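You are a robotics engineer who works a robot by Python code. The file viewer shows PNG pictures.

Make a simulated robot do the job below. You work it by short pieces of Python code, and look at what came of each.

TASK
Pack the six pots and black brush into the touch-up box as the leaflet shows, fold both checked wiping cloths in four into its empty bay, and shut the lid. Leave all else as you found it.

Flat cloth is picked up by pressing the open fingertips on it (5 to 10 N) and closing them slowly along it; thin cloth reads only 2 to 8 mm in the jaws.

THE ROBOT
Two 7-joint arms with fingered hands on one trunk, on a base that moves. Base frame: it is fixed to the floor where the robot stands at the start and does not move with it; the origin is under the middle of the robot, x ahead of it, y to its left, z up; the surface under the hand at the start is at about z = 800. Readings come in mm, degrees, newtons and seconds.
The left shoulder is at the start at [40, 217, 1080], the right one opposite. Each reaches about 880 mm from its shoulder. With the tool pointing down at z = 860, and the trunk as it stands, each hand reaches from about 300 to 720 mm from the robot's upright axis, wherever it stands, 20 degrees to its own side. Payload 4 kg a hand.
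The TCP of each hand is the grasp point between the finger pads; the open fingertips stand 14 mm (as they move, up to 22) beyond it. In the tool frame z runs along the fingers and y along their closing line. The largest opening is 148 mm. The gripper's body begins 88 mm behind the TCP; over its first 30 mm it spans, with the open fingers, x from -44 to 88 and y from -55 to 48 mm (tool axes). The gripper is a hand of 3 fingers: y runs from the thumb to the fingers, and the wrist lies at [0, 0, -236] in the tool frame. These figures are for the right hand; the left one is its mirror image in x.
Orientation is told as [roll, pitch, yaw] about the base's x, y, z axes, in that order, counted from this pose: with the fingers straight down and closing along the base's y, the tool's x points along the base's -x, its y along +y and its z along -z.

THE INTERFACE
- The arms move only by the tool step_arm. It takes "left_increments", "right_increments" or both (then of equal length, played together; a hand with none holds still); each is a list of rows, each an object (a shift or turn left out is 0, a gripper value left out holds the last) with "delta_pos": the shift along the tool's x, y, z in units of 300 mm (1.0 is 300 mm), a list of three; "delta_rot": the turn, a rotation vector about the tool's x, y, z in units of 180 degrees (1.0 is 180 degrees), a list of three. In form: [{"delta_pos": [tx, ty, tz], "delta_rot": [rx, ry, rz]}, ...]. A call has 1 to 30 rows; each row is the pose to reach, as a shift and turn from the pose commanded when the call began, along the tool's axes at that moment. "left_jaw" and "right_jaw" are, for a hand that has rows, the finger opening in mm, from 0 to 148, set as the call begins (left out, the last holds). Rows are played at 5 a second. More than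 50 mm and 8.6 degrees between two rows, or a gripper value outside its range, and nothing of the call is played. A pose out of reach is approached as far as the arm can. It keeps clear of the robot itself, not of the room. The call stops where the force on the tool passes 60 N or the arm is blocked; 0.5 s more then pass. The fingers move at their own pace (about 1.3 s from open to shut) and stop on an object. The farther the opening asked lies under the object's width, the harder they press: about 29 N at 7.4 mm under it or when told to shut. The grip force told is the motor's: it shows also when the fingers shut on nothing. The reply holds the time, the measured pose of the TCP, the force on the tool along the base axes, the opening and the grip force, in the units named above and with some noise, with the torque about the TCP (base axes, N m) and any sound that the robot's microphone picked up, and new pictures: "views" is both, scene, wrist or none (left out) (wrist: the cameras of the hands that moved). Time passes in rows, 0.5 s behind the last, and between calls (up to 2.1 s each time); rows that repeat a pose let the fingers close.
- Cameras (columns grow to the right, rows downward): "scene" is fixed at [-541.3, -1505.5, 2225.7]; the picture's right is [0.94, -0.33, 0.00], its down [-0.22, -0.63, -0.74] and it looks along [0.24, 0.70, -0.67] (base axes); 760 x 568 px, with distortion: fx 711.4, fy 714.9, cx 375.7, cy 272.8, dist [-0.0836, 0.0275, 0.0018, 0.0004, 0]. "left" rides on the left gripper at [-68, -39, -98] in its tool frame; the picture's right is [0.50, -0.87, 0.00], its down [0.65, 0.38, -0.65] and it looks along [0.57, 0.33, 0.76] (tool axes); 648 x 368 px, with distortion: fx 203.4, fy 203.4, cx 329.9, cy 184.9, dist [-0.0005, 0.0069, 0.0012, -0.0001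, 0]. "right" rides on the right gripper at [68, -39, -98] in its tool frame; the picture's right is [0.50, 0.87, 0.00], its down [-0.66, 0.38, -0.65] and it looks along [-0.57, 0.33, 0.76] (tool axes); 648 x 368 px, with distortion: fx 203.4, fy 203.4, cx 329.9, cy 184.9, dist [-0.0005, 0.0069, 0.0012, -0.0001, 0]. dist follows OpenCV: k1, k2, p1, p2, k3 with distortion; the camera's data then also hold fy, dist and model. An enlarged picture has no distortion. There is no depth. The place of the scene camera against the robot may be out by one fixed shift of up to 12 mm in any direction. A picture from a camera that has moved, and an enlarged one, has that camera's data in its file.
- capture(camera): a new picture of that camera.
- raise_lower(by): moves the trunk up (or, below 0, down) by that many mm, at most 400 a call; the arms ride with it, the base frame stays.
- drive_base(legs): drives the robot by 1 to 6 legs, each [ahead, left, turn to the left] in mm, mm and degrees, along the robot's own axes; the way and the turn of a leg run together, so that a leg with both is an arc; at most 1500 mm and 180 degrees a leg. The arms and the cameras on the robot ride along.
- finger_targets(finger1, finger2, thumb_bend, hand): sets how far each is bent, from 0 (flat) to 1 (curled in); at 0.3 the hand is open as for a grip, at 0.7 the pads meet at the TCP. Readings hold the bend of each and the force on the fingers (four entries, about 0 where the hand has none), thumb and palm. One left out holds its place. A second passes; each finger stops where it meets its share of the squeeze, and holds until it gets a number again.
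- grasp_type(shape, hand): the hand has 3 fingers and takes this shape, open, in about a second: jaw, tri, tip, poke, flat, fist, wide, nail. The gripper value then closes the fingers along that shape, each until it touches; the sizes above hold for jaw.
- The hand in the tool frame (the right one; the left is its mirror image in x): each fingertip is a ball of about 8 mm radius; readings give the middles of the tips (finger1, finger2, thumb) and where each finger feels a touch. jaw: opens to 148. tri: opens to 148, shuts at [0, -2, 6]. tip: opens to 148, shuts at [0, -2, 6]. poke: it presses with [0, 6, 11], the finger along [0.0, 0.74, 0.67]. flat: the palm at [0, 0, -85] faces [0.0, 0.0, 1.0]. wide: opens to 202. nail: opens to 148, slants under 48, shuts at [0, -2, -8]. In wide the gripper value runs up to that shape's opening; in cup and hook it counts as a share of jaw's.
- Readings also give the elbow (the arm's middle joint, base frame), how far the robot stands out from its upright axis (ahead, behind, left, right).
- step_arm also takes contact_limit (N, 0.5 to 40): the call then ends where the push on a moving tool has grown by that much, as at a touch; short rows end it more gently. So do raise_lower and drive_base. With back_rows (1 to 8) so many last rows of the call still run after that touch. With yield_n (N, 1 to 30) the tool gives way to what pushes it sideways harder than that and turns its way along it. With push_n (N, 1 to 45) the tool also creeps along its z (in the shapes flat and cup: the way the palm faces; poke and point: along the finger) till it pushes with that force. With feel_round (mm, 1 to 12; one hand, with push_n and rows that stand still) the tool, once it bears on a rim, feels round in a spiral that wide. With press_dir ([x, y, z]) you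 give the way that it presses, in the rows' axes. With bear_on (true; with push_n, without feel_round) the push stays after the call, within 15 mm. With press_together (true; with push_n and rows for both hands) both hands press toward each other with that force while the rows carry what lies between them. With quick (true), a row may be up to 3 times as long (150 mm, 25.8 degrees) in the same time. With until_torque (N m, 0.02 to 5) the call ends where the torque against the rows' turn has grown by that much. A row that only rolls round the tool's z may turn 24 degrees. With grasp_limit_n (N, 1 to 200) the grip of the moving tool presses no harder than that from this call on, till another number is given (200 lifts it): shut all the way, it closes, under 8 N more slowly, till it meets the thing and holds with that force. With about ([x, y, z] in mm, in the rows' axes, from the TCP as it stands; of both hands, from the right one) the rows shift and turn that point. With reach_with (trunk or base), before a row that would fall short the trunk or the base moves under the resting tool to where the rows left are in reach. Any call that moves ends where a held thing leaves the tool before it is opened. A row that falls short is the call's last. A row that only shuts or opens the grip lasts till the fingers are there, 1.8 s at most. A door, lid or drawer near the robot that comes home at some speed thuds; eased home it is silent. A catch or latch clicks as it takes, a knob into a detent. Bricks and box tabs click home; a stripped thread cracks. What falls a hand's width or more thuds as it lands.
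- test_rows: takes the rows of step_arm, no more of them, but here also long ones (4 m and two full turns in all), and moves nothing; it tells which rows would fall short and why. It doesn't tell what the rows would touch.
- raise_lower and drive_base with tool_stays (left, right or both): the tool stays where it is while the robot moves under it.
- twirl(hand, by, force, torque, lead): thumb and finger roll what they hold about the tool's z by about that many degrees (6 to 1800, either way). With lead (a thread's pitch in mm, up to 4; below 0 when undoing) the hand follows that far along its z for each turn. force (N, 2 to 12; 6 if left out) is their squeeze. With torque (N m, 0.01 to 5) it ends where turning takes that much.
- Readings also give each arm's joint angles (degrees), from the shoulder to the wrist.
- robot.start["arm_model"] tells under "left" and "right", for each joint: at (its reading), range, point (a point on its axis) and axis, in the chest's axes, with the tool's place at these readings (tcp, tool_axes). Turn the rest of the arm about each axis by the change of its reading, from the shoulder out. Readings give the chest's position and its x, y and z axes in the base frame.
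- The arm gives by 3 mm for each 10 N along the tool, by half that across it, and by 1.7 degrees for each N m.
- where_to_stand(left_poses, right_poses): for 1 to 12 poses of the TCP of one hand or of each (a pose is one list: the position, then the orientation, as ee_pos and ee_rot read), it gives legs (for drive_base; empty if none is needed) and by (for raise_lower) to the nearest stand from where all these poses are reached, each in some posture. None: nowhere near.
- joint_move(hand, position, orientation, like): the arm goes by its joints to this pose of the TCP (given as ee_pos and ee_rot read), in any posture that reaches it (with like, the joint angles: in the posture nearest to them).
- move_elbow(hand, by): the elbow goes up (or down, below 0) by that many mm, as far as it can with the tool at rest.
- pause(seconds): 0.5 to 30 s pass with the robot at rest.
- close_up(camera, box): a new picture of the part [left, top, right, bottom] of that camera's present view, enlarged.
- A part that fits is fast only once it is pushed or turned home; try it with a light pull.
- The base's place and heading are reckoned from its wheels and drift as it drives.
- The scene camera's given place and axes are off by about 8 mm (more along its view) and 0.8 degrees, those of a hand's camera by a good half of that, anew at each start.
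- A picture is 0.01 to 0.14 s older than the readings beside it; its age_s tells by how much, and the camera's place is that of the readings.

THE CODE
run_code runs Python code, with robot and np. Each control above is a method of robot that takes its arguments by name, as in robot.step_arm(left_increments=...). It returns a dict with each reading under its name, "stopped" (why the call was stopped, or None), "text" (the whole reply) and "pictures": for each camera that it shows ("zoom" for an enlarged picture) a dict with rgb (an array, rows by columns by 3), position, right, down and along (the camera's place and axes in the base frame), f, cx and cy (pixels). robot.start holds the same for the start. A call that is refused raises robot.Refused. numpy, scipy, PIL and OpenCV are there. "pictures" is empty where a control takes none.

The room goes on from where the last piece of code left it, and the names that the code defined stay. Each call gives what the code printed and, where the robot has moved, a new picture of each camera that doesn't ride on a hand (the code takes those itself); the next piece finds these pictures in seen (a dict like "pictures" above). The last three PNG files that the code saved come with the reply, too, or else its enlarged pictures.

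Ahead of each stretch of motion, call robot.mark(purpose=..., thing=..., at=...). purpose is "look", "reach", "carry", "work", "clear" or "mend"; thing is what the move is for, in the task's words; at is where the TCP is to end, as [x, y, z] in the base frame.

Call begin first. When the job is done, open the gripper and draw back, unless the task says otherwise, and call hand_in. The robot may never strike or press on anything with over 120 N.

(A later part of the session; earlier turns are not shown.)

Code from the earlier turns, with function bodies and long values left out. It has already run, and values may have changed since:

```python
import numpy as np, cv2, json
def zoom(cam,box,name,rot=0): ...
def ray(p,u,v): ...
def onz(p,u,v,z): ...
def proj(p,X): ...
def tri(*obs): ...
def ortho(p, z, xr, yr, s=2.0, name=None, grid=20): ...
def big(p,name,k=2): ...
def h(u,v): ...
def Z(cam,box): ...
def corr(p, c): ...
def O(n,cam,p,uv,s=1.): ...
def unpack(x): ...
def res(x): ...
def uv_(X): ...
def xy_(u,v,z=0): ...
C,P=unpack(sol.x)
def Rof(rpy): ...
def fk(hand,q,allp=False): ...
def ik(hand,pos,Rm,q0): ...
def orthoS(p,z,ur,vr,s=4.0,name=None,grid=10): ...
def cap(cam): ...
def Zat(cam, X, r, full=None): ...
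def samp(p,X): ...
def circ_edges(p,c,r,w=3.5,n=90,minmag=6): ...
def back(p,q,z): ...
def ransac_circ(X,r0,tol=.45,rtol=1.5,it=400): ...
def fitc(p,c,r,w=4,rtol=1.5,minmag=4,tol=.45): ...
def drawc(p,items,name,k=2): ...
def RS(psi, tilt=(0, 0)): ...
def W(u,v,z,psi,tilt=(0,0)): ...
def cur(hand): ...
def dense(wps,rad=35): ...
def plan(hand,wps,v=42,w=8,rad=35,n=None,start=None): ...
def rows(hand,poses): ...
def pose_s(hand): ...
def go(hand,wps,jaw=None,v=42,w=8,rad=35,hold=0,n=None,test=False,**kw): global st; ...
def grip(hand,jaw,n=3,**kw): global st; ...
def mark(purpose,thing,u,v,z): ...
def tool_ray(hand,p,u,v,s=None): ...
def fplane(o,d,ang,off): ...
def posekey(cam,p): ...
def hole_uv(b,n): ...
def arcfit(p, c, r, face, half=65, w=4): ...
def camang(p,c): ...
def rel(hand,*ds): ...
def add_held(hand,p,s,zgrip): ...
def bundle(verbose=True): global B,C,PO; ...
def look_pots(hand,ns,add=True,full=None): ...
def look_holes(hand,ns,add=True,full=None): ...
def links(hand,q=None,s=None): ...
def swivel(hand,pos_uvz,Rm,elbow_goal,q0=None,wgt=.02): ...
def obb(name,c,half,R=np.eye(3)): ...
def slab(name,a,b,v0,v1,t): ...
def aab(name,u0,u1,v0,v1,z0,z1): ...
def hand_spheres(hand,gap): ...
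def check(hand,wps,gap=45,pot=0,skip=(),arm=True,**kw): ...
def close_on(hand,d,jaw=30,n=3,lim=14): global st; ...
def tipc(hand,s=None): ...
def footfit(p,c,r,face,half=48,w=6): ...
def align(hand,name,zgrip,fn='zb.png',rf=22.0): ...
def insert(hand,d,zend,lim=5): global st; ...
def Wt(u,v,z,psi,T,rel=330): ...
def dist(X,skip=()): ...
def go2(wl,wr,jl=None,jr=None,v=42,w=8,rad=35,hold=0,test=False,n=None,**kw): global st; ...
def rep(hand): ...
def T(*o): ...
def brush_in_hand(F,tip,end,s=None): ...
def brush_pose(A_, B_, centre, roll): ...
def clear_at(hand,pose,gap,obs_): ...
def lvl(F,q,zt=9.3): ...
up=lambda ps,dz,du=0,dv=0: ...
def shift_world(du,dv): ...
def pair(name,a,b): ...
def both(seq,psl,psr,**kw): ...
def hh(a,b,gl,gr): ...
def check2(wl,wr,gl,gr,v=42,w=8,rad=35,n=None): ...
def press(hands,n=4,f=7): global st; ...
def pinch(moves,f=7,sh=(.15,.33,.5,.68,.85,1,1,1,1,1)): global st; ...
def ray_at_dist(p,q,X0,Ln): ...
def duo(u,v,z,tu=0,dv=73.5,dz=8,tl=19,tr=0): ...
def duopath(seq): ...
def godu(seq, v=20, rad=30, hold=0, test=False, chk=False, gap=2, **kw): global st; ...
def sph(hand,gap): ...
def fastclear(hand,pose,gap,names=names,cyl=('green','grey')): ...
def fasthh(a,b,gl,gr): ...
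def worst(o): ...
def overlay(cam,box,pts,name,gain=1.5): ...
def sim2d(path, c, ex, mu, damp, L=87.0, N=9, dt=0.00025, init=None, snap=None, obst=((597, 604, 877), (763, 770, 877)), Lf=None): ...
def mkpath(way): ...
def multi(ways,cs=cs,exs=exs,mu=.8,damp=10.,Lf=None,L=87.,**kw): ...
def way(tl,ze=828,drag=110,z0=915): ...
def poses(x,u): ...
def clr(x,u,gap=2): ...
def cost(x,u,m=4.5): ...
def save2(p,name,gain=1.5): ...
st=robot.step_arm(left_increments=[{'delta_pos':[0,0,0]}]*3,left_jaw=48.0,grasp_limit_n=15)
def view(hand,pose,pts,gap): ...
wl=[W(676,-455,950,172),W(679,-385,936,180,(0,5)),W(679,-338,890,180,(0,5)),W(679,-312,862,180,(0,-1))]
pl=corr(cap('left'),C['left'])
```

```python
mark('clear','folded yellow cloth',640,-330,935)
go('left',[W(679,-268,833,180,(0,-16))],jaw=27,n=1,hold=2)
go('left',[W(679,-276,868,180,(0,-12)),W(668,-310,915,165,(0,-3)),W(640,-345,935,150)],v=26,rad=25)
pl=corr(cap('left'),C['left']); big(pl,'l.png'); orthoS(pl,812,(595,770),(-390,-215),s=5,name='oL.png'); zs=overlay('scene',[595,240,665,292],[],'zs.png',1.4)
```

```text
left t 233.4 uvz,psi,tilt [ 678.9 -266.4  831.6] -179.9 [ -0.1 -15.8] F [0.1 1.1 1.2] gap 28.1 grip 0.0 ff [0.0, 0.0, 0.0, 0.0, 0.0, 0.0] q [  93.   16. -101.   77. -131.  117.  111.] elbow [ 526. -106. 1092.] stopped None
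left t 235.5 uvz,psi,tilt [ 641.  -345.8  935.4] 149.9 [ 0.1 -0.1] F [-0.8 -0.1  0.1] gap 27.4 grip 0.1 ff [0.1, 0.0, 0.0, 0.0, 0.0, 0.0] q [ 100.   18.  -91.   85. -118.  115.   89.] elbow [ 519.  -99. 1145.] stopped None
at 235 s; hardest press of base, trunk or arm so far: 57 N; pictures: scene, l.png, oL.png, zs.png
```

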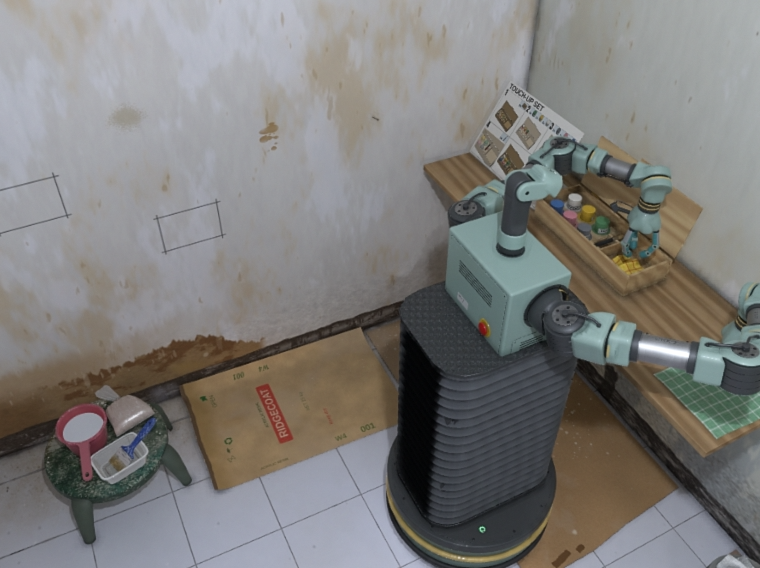

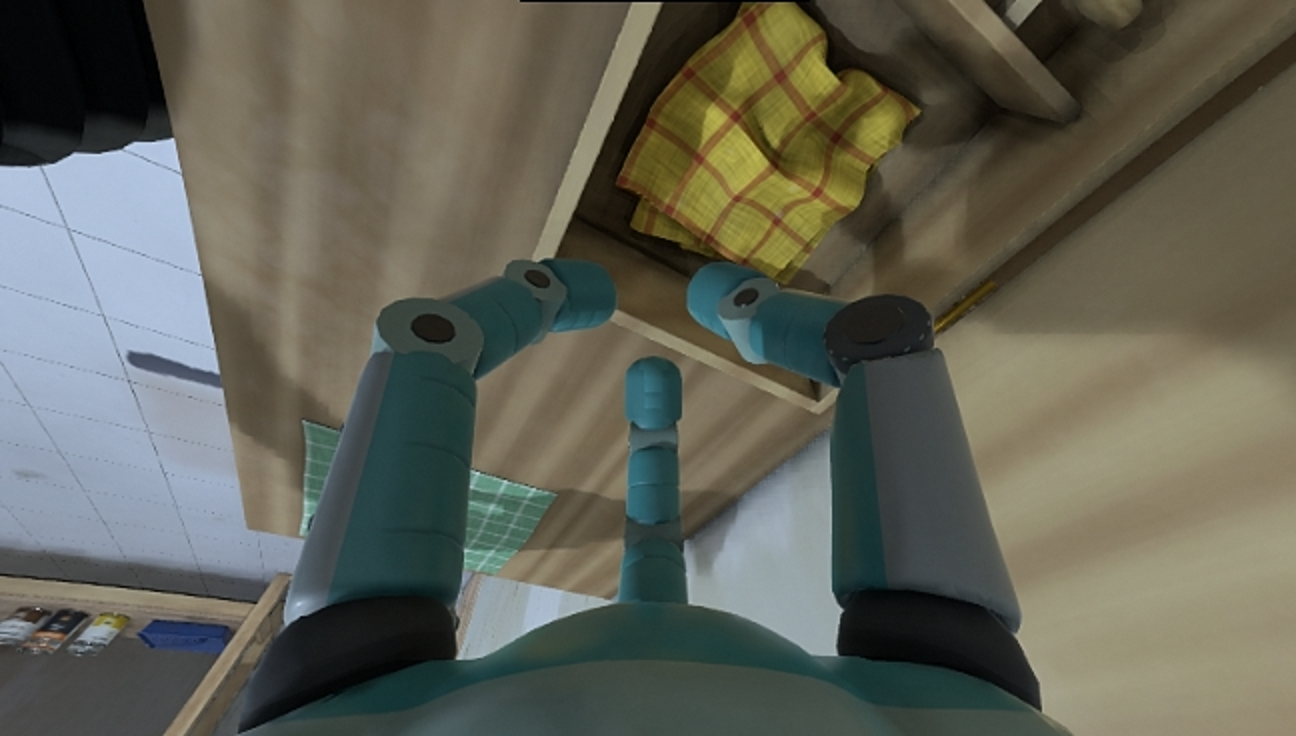

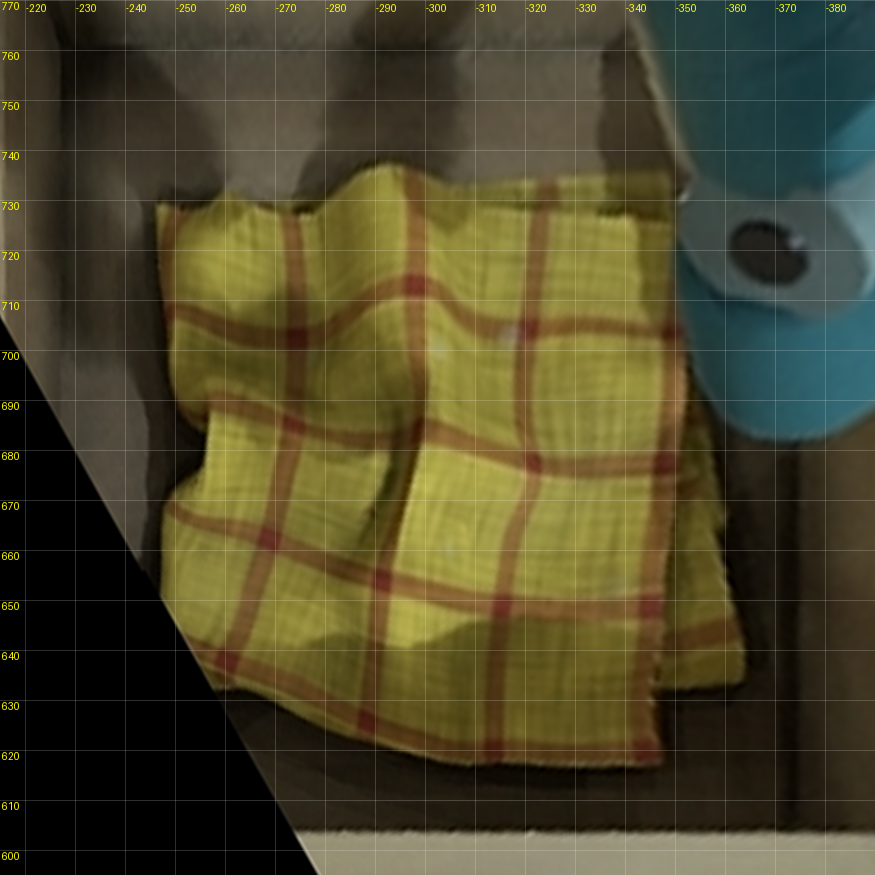

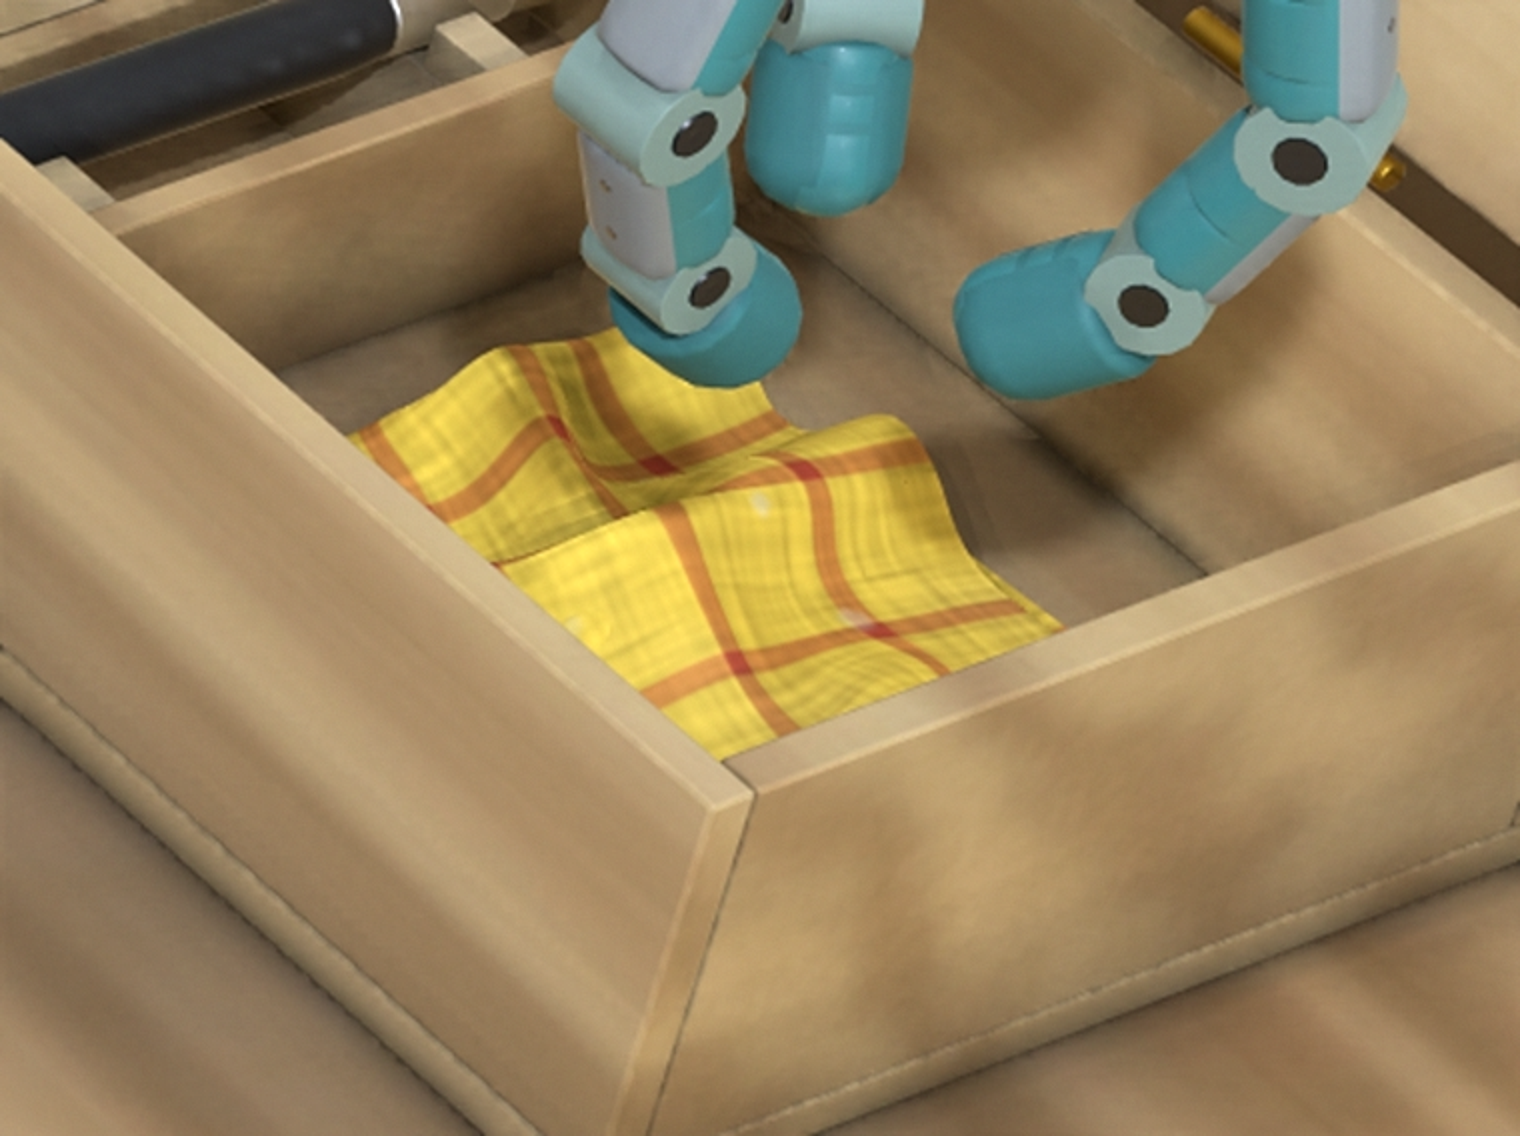

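```python
ps=corr(cap('scene'),C['scene']); pr=corr(cap('right'),C['right'])
print('crest',T((zs,(803,470)),(pl,(833,131))),T((zs,(557,428)),(pl,(800,108))))
for q in [(1420,1125),(1470,1100)]: print([uv_(onz(ps,*h(*q),z)).round() for z in (0,100,250)])
for q in [(715,505),(760,495),(720,545)]: print('r',uv_(onz(pr,*h(*q),0)).round())
print({k:st[k] for k in st if 'stands' in k or 'base' in k or 'out' in k})
zoom('scene',[560,400,760,568],'zs.png')
```

```text
crest (array([ 708. , -277.8,  809.9]), [8.9, 8.9]) (array([ 672.4, -273.7,  829.5]), [0.4, 0.4])
[array([ 739., -933.,    0.]), array([ 673., -955.,  100.]), array([ 574., -988.,  250.])]
[array([ 848., -940.,    0.]), array([ 777., -962.,  100.]), array([ 670., -994.,  250.])]
r [-907. -655.    0.]
r [-870. -848.    0.]
r [-1261.  -631.     0.]
{"left joints allow a turn about the tool's z of": [260.0, -110.0], 'stands out': [583.0, 278.0, 360.0, 586.0], 'hardest press of base, trunk or arm so far': '57 N'}
at 235 s; hardest press of base, trunk or arm so far: 57 N; pictures: zs.png
```

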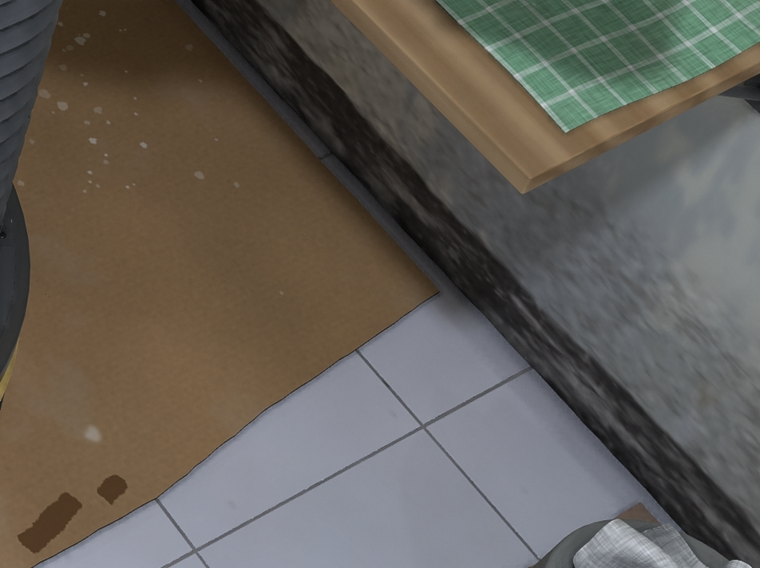

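```python
pr0=pr; pl0=pl
mark('reach','green checked cloth',699,-779,821)
st=robot.drive_base(legs=[[0,-212,0]],tool_stays='right'); rep('left'); rep('right'); print(uv_(np.array(st['chest position'])), [k for k in st])
pl=corr(cap('left'),C['left']); pr=corr(cap('right'),C['right']); big(pr,'r.png'); big(pl,'l.png')
pair('oR.png',orthoS(pr0,801.5,(450,730),(-910,-630),s=2.3,grid=20),orthoS(pr,801.5,(450,730),(-910,-630),s=2.3,grid=20))
```

```text
left t 240.6 uvz,psi,tilt [ 640.6 -558.8  934.8] 149.7 [ 0.1 -0.1] F [-1.  -0.6 -0.7] gap 27.4 grip 0.0 ff [0.1, 0.0, 0.0, 0.0, 0.0, 0.0] q [ 101.   19.  -90.   87. -118.  115.   90.] elbow [ 517. -305. 1140.] stopped None
right t 240.6 uvz,psi,tilt [ 602.4 -763.   872.8] 137.2 [-0.1 -0.1] F [-0.8 -0.4  0.2] gap 48.8 grip 0.1 ff [0.0, 0.1, 0.0, 0.0, 0.0, 0.0] q [ 104.   33. -104.  104. -110.   98.   -8.] elbow [  478. -1000.  1146.] stopped None
[ 122.36 -618.51 1075.2 ] ['stopped', 'text', 'clock', 'left_ee_pos', 'left_ee_rot', 'left_contact_force', 'left_moment', 'left_finger_gap', 'left_grasp_force', 'left_shape', 'left_bend', 'left_finger forces', 'left_fingertips', 'left_joint angles', 'left_elbow', 'right_ee_pos', 'right_ee_rot', 'right_contact_force', 'right_moment', 'right_finger_gap', 'right_grasp_force', 'right_shape', 'right_bend', 'right_finger forces', 'right_fingertips', 'right_joint angles', 'right_elbow', 'trunk travel left (down, up)', 'robot x, y, heading', 'stands out', 'chest position', 'chest axes', 'hardest press of base, trunk or arm so far', 'stops so far', 'pictures']
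at 241 s; hardest press of base, trunk or arm so far: 57 N; pictures: scene, r.png, l.png, oR.png
```

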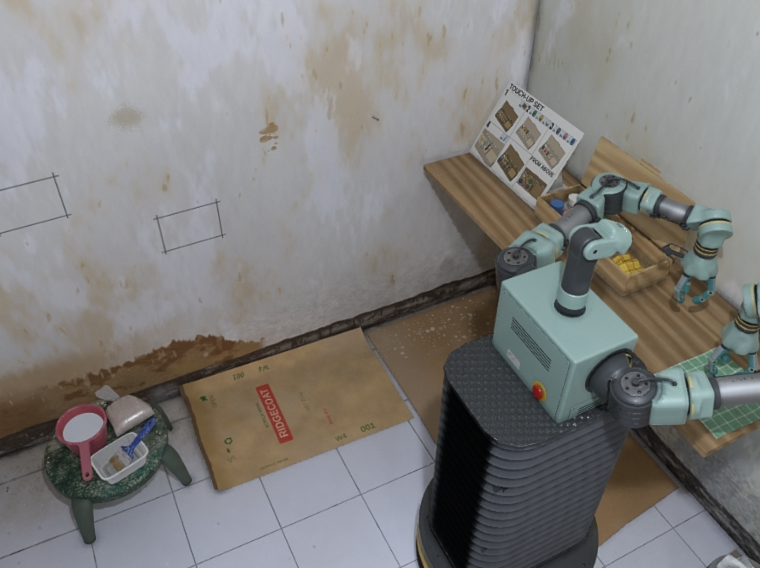

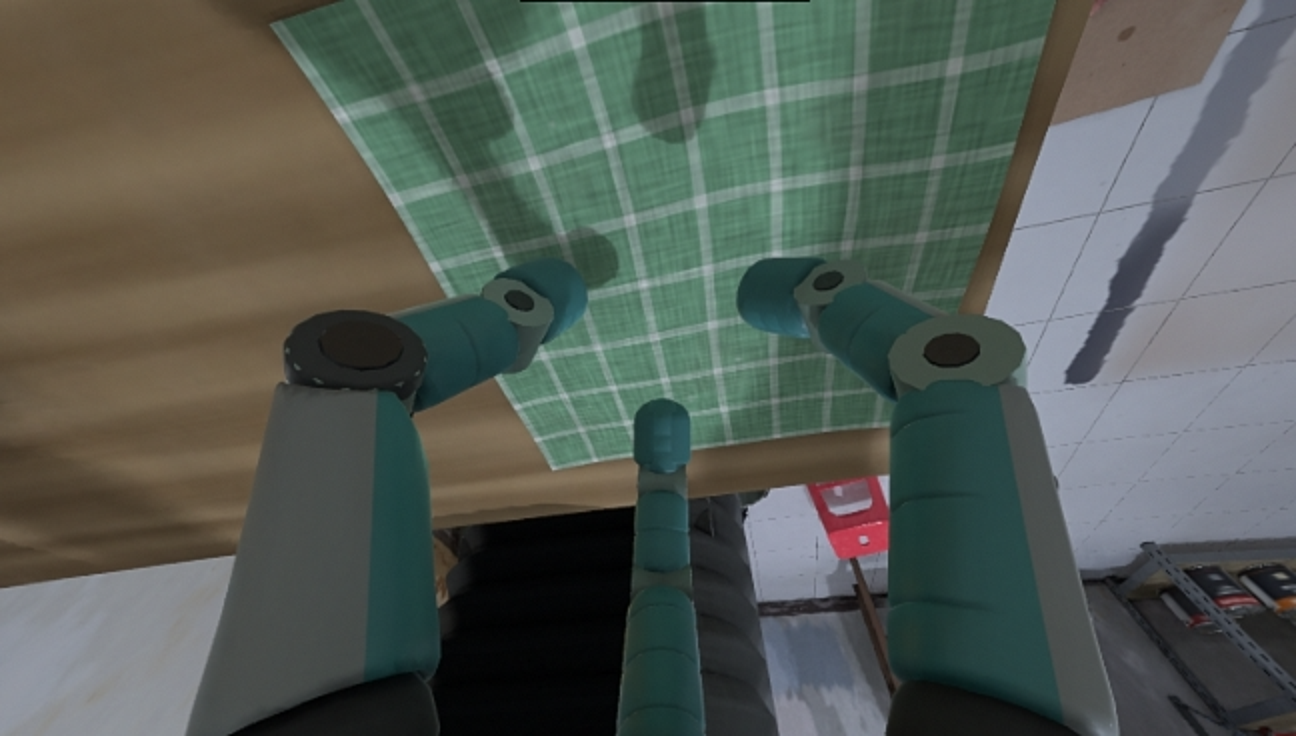

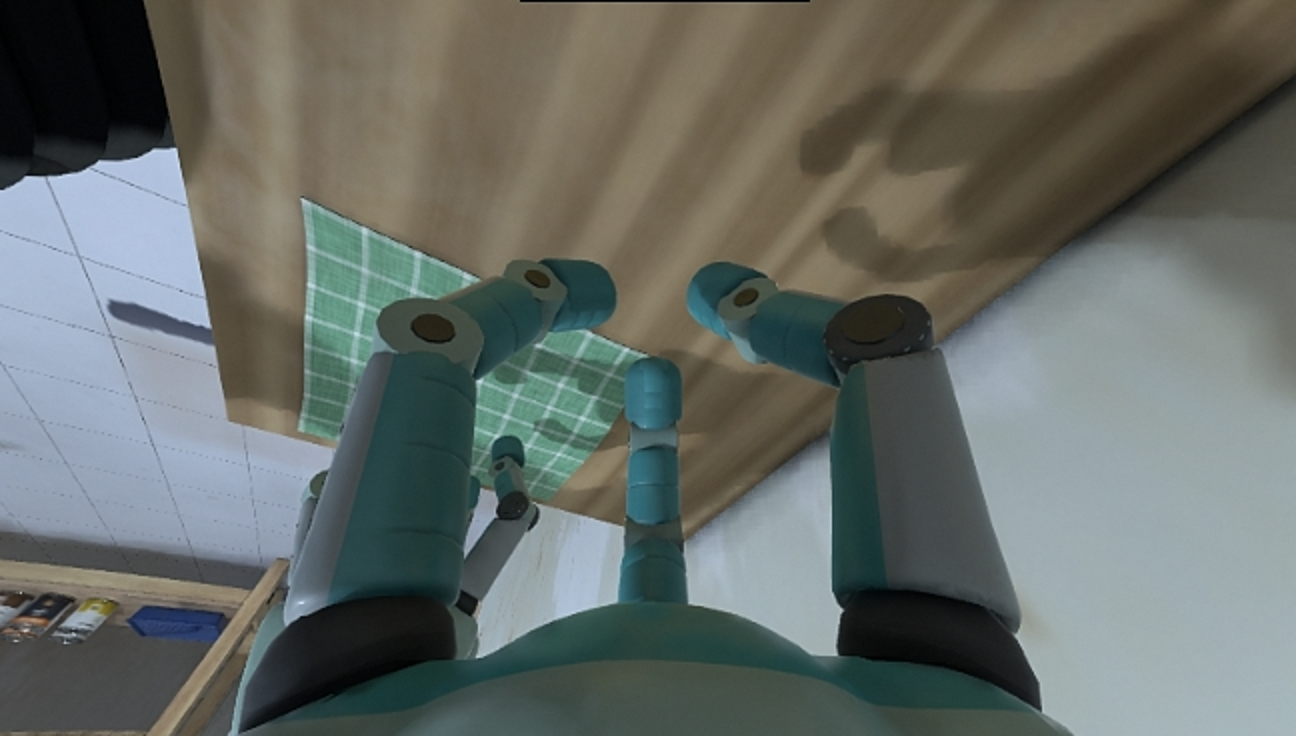

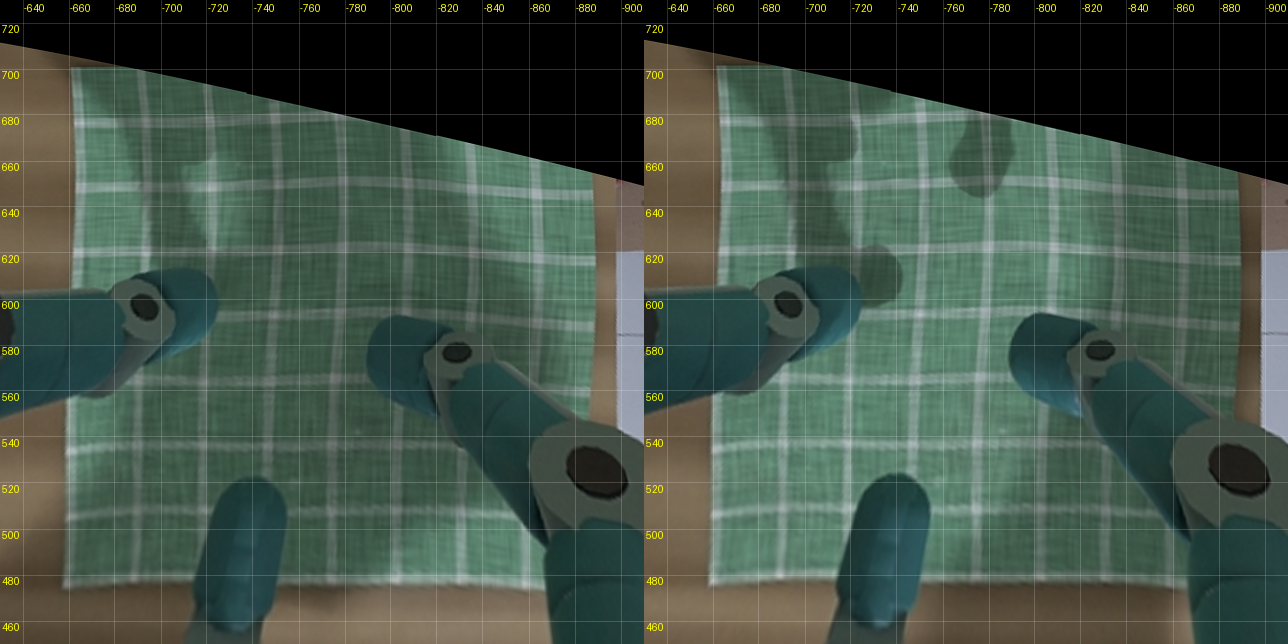

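```python
shift_world(1.5,-1.5)
wl=[W(520,-690,915,150),W(479,-781.5,870,150),W(479,-781.5,821,150)]; wr=[W(690,-782,868,98),W(700.5,-785,850,90),W(700.5,-785,821,90)]
n=12; print(min(fasthh(a,b,50,50) for a,b in zip(plan('left',wl,n=n),plan('right',wr,n=n)))); go2(wl,wr,test=True,n=n); check('left',wl,gap=50); check('right',wr,gap=50)
```

```text
30.10956597927806
12 every row is in reach
left fingertips at the last pose, as now bent (base frame): [[554.0, -717.0, 816.0], [588.0, -731.0, 816.0], [584.0, -694.0, 816.0]]
right fingertips at the last pose, as now bent (base frame): [[781.0, -719.0, 814.0], [775.0, -662.0, 814.0], [827.0, -683.0, 814.0]]
10 rows; [(('finger', 'shelf'), (np.float64(6.5), array([ 479., -782.,  821.])))]
 q min [ 101.  -13. -103.   92. -107.   86.  100.    0.] 
 q max [ 114.   18. -103.  102.  -95.  100.  139.    0.] 
 q end [ 101.  -13. -103.   94. -107.   88.  139.    0.] elbow [ 519. -515. 1130.]
9 rows; [(('finger', 'shelf'), (np.float64(6.5), array([ 700., -785.,  821.])))]
 q min [  96.   28. -103.   81. -113.   97.   -5.    0.] 
 q max [ 104.   33. -103.  105. -111.  101.   22.    0.] 
 q end [  96.   28. -103.   81. -113.   97.   22.    0.] elbow [ 507. -982. 1097.]
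at 241 s; hardest press of base, trunk or arm so far: 57 N; pictures: scene
```

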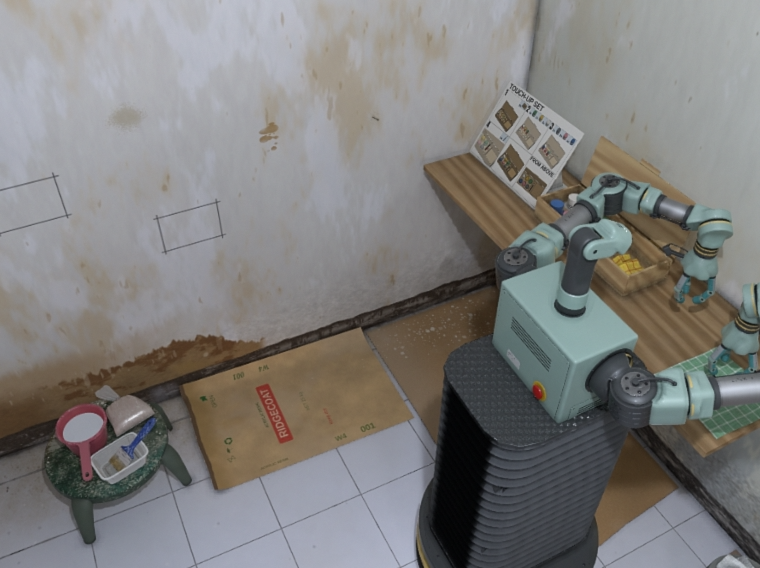

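```python
wl[-1]=W(479,-781.5,826,150); wr[-1]=W(700.5,-785,826,90)
go2(wl,wr,jl=50,jr=50,n=12)
pl=corr(cap('left'),C['left']); pr=corr(cap('right'),C['right']); big(pr,'r.png'); big(pl,'l.png')
for hnd in ('left','right'):
    p,R=cur(hnd); print(hnd,[uv_(p+R@t).round(1) for t in np.array(st[hnd+'_fingertips'])])
pair('oR.png',orthoS(pl,801.5,(440,560),(-850,-720),s=4.5),orthoS(pr,801.5,(625,745),(-850,-720),s=4.5))
```

```text
left t 244.2 uvz,psi,tilt [ 479.4 -782.   828.5] 149.7 [ 0.1 -0.1] F [ 0.5 -0.3 -0.2] gap 50.6 grip 0.0 ff [0.0, 0.1, 0.0, 0.0, 0.0, 0.1] q [  88.  -11.  -90.   92. -127.  110.  128.] elbow [ 515. -496. 1059.] stopped None
right t 244.2 uvz,psi,tilt [ 700.2 -784.7  825. ] 90.1 [ 0.2 -0.2] F [-0.5  0.3  0.1] gap 48.8 grip 0.0 ff [0.1, 0.1, 0.1, 0.1, 0.0, 0.1] q [  96.   27. -103.   78. -113.   98.   20.] elbow [ 504. -966. 1103.] stopped None
left [array([ 447.6, -781.6,  823. ]), array([ 494.6, -810.6,  822.9]), array([ 496.2, -753.3,  822.6])]
right [array([ 682.5, -814.3,  819.1]), array([ 684.7, -757.4,  818.8]), array([ 733. , -784.3,  819.2])]
at 244 s; hardest press of base, trunk or arm so far: 57 N; pictures: scene, r.png, l.png, oR.png
```

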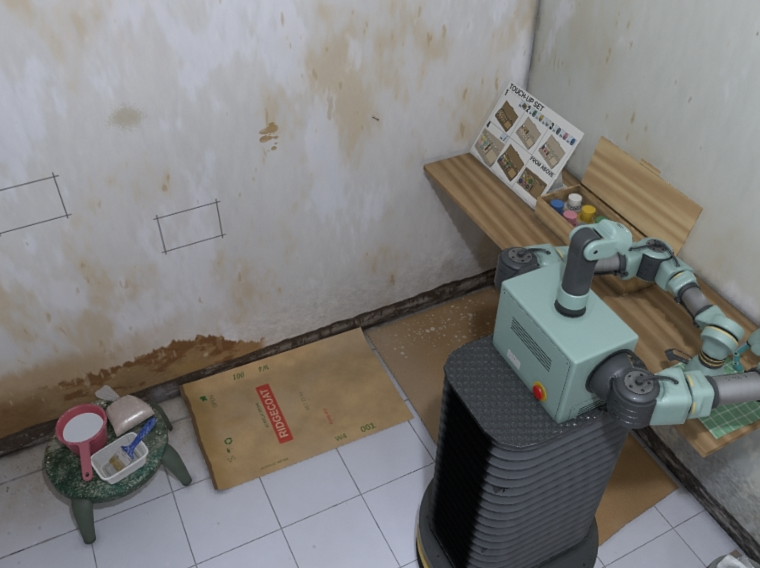

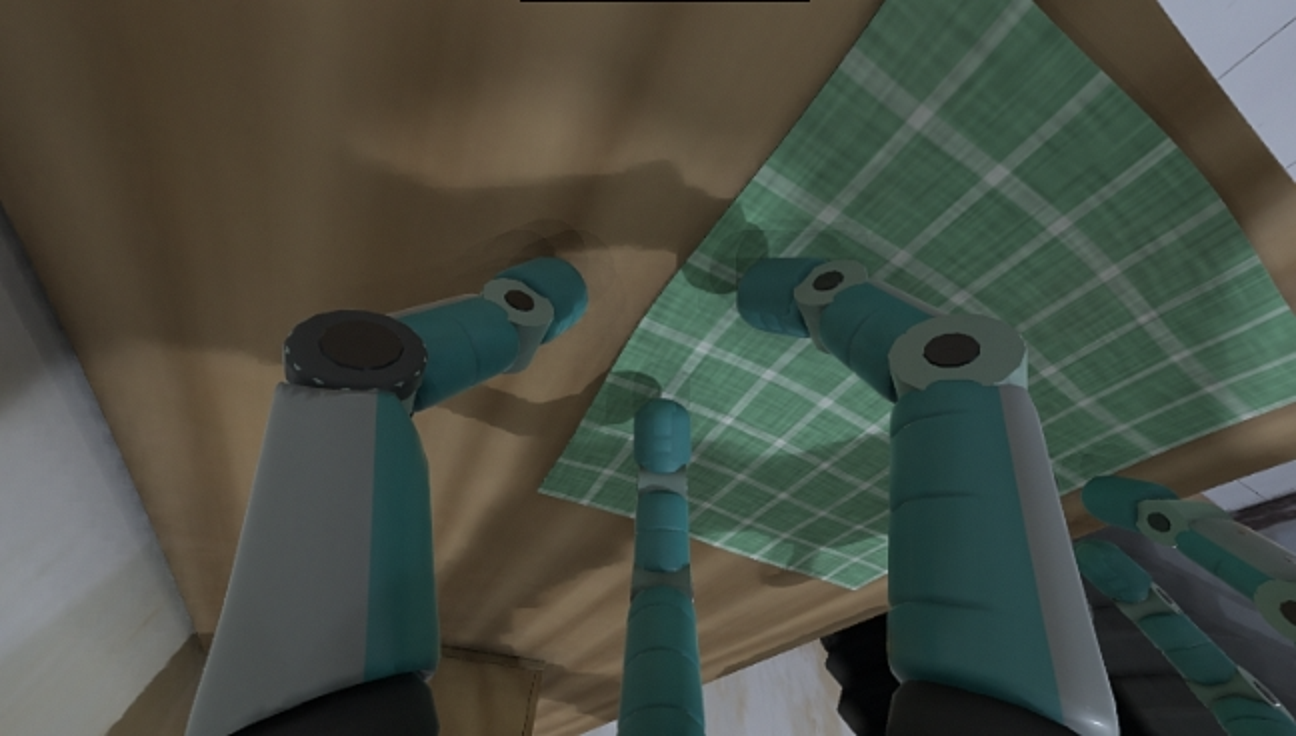

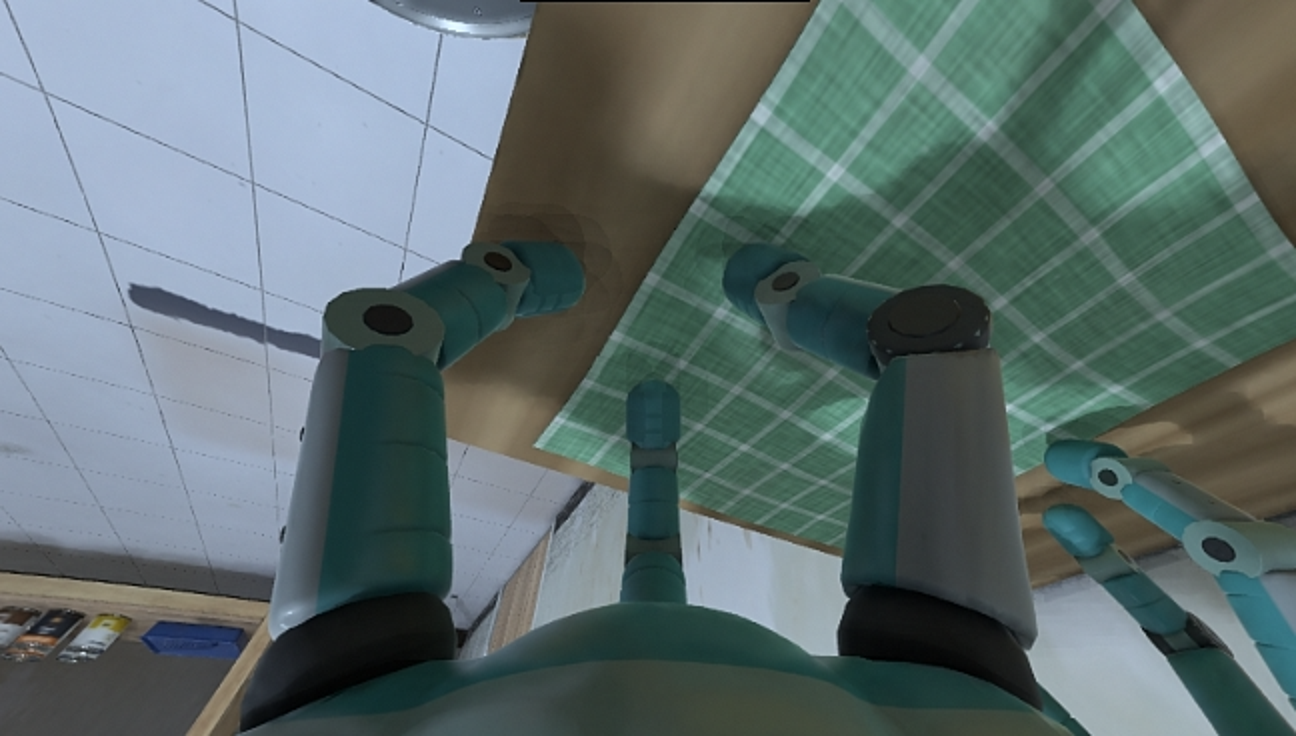

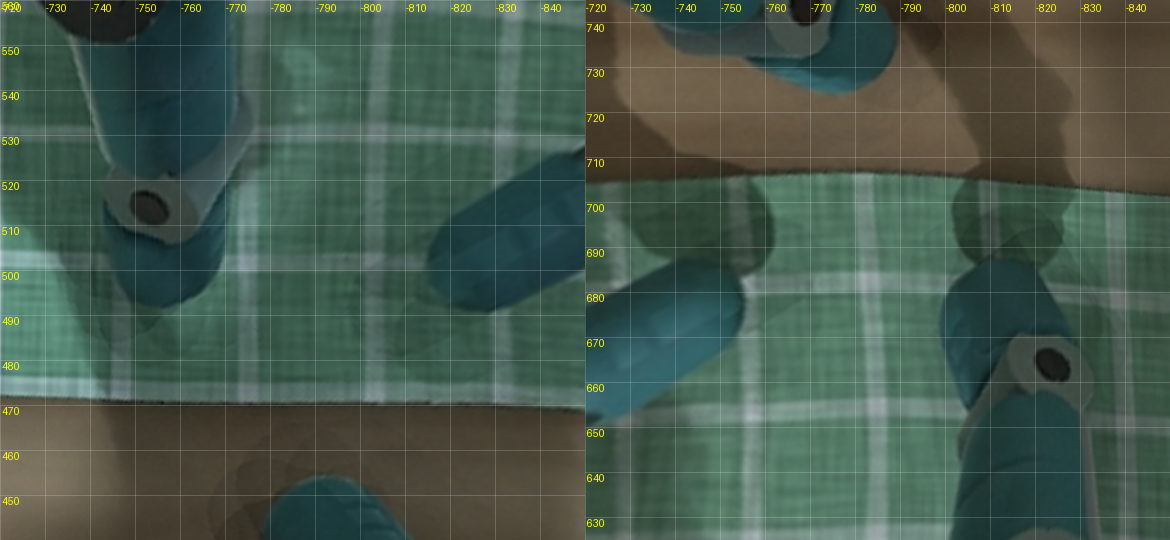

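```python
go2([W(473.5,-782,820,150)],[W(703,-789.5,820,90)],n=2)
mark('work','green checked cloth: first fold',690,-675,821)
press(['left','right'],n=3,f=7)
pinch({'left':(8.5,0,0),'right':(-8.5,0,0)},sh=(.18,.38,.58,.78,.95,1,1,1,1))
uL=uv_(cur('left')[0])[0]; uR=uv_(cur('right')[0])[0]; print(uL,uR)
go2([W(uL,-783,870,150),W(uL,-785,928,150)],[W(uR,-789,870,90),W(uR,-787,928,90)],v=26)
pl=corr(cap('left'),C['left']); pr=corr(cap('right'),C['right']); big(pr,'r.png'); big(pl,'l.png'); zs=overlay('scene',[650,320,760,450],[],'zs.png',1.3)
```

```text
left t 245.4 uvz,psi,tilt [ 472.5 -780.7  820.9] 150.3 [-0.  -0.1] F [ 0.2  0.2 -0.4] gap 50.6 grip 0.1 ff [0.1, 0.1, 0.0, 0.0, 0.0, 0.0] q [  87.  -11.  -91.   93. -128.  109.  130.] elbow [ 521. -497. 1056.] stopped None
right t 245.4 uvz,psi,tilt [ 703.3 -788.4  819.6] 90.2 [-0.1  0.5] F [ 0.9 -0.5 -0.7] gap 48.8 grip 0.0 ff [0.0, 0.1, 0.1, 0.0, 0.1, 0.1] q [  95.   27. -104.   77. -113.   97.   20.] elbow [ 505. -965. 1098.] stopped None
left t 246.6 uvz,psi,tilt [ 474.6 -781.6  815.7] 150.3 [-0.1  0. ] F [-1.2  0.6  7.4] gap 51.0 grip 0.2 ff [1.3, 0.0, 0.0, 0.1, 0.1, 0.0] q [  86.  -11.  -91.   93. -128.  109.  130.] elbow [ 518. -496. 1054.] stopped None
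right t 246.6 uvz,psi,tilt [ 702.6 -790.2  814.9] 90.2 [-0.2  0.5] F [0.5 0.4 8.2] gap 49.2 grip 0.2 ff [0.1, 0.0, 0.0, 0.0, 0.0, 0.0] q [  94.   26. -103.   77. -113.   97.   20.] elbow [ 504. -964. 1096.] stopped None
left t 249.0 uvz,psi,tilt [ 481.3 -781.1  816.5] 150.4 [-0.2  0. ] F [-0.4  0.6 10.5] gap 0.6 grip 0.0 ff [6.7, 0.0, 0.0, 0.0, 0.0, 0.0] q [  87.  -11.  -91.   91. -128.  108.  128.] elbow [ 516. -495. 1056.] stopped None
   tips [[-7.8, 4.3, 7.7], [9.7, 6.3, 6.2], [0.0, -9.3, 6.6]]
right t 249.0 uvz,psi,tilt [ 695.5 -785.9  816.9] 90.0 [-0.6  0.2] F [ 0.9 -0.2  8.8] gap 0.1 grip 3.1 ff [0.0, 0.0, 0.1, 0.0, 3.3, 0.1] q [  95.   28. -103.   80. -114.   96.   22.] elbow [ 500. -974. 1098.] stopped None
   tips [[7.5, 6.1, 5.7], [-15.5, 8.6, 7.2], [0.3, -7.9, 7.9]]
481.3070226200167 695.4695198095834
left t 250.9 uvz,psi,tilt [ 483.4 -786.3  924.7] 150.2 [ 0.  -0.1] F [ 0.3  0.2 -0.9] gap 0.0 grip 7.6 ff [0.0, 0.0, 0.0, 0.0, 0.0, 0.0] q [  99.  -12.  -84.   89. -120.  116.  124.] elbow [ 511. -501. 1133.] stopped None
right t 250.9 uvz,psi,tilt [ 695.1 -789.9  922.9] 90.0 [0.2 0.1] F [-0.1 -0.4  0. ] gap 0.1 grip 7.7 ff [0.0, 0.0, 0.1, 0.0, 0.1, 0.0] q [ 106.   27. -103.   77. -109.  107.   14.] elbow [ 490. -968. 1162.] stopped None
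at 252 s; hardest press of base, trunk or arm so far: 57 N; pictures: scene, r.png, l.png, zs.png
```

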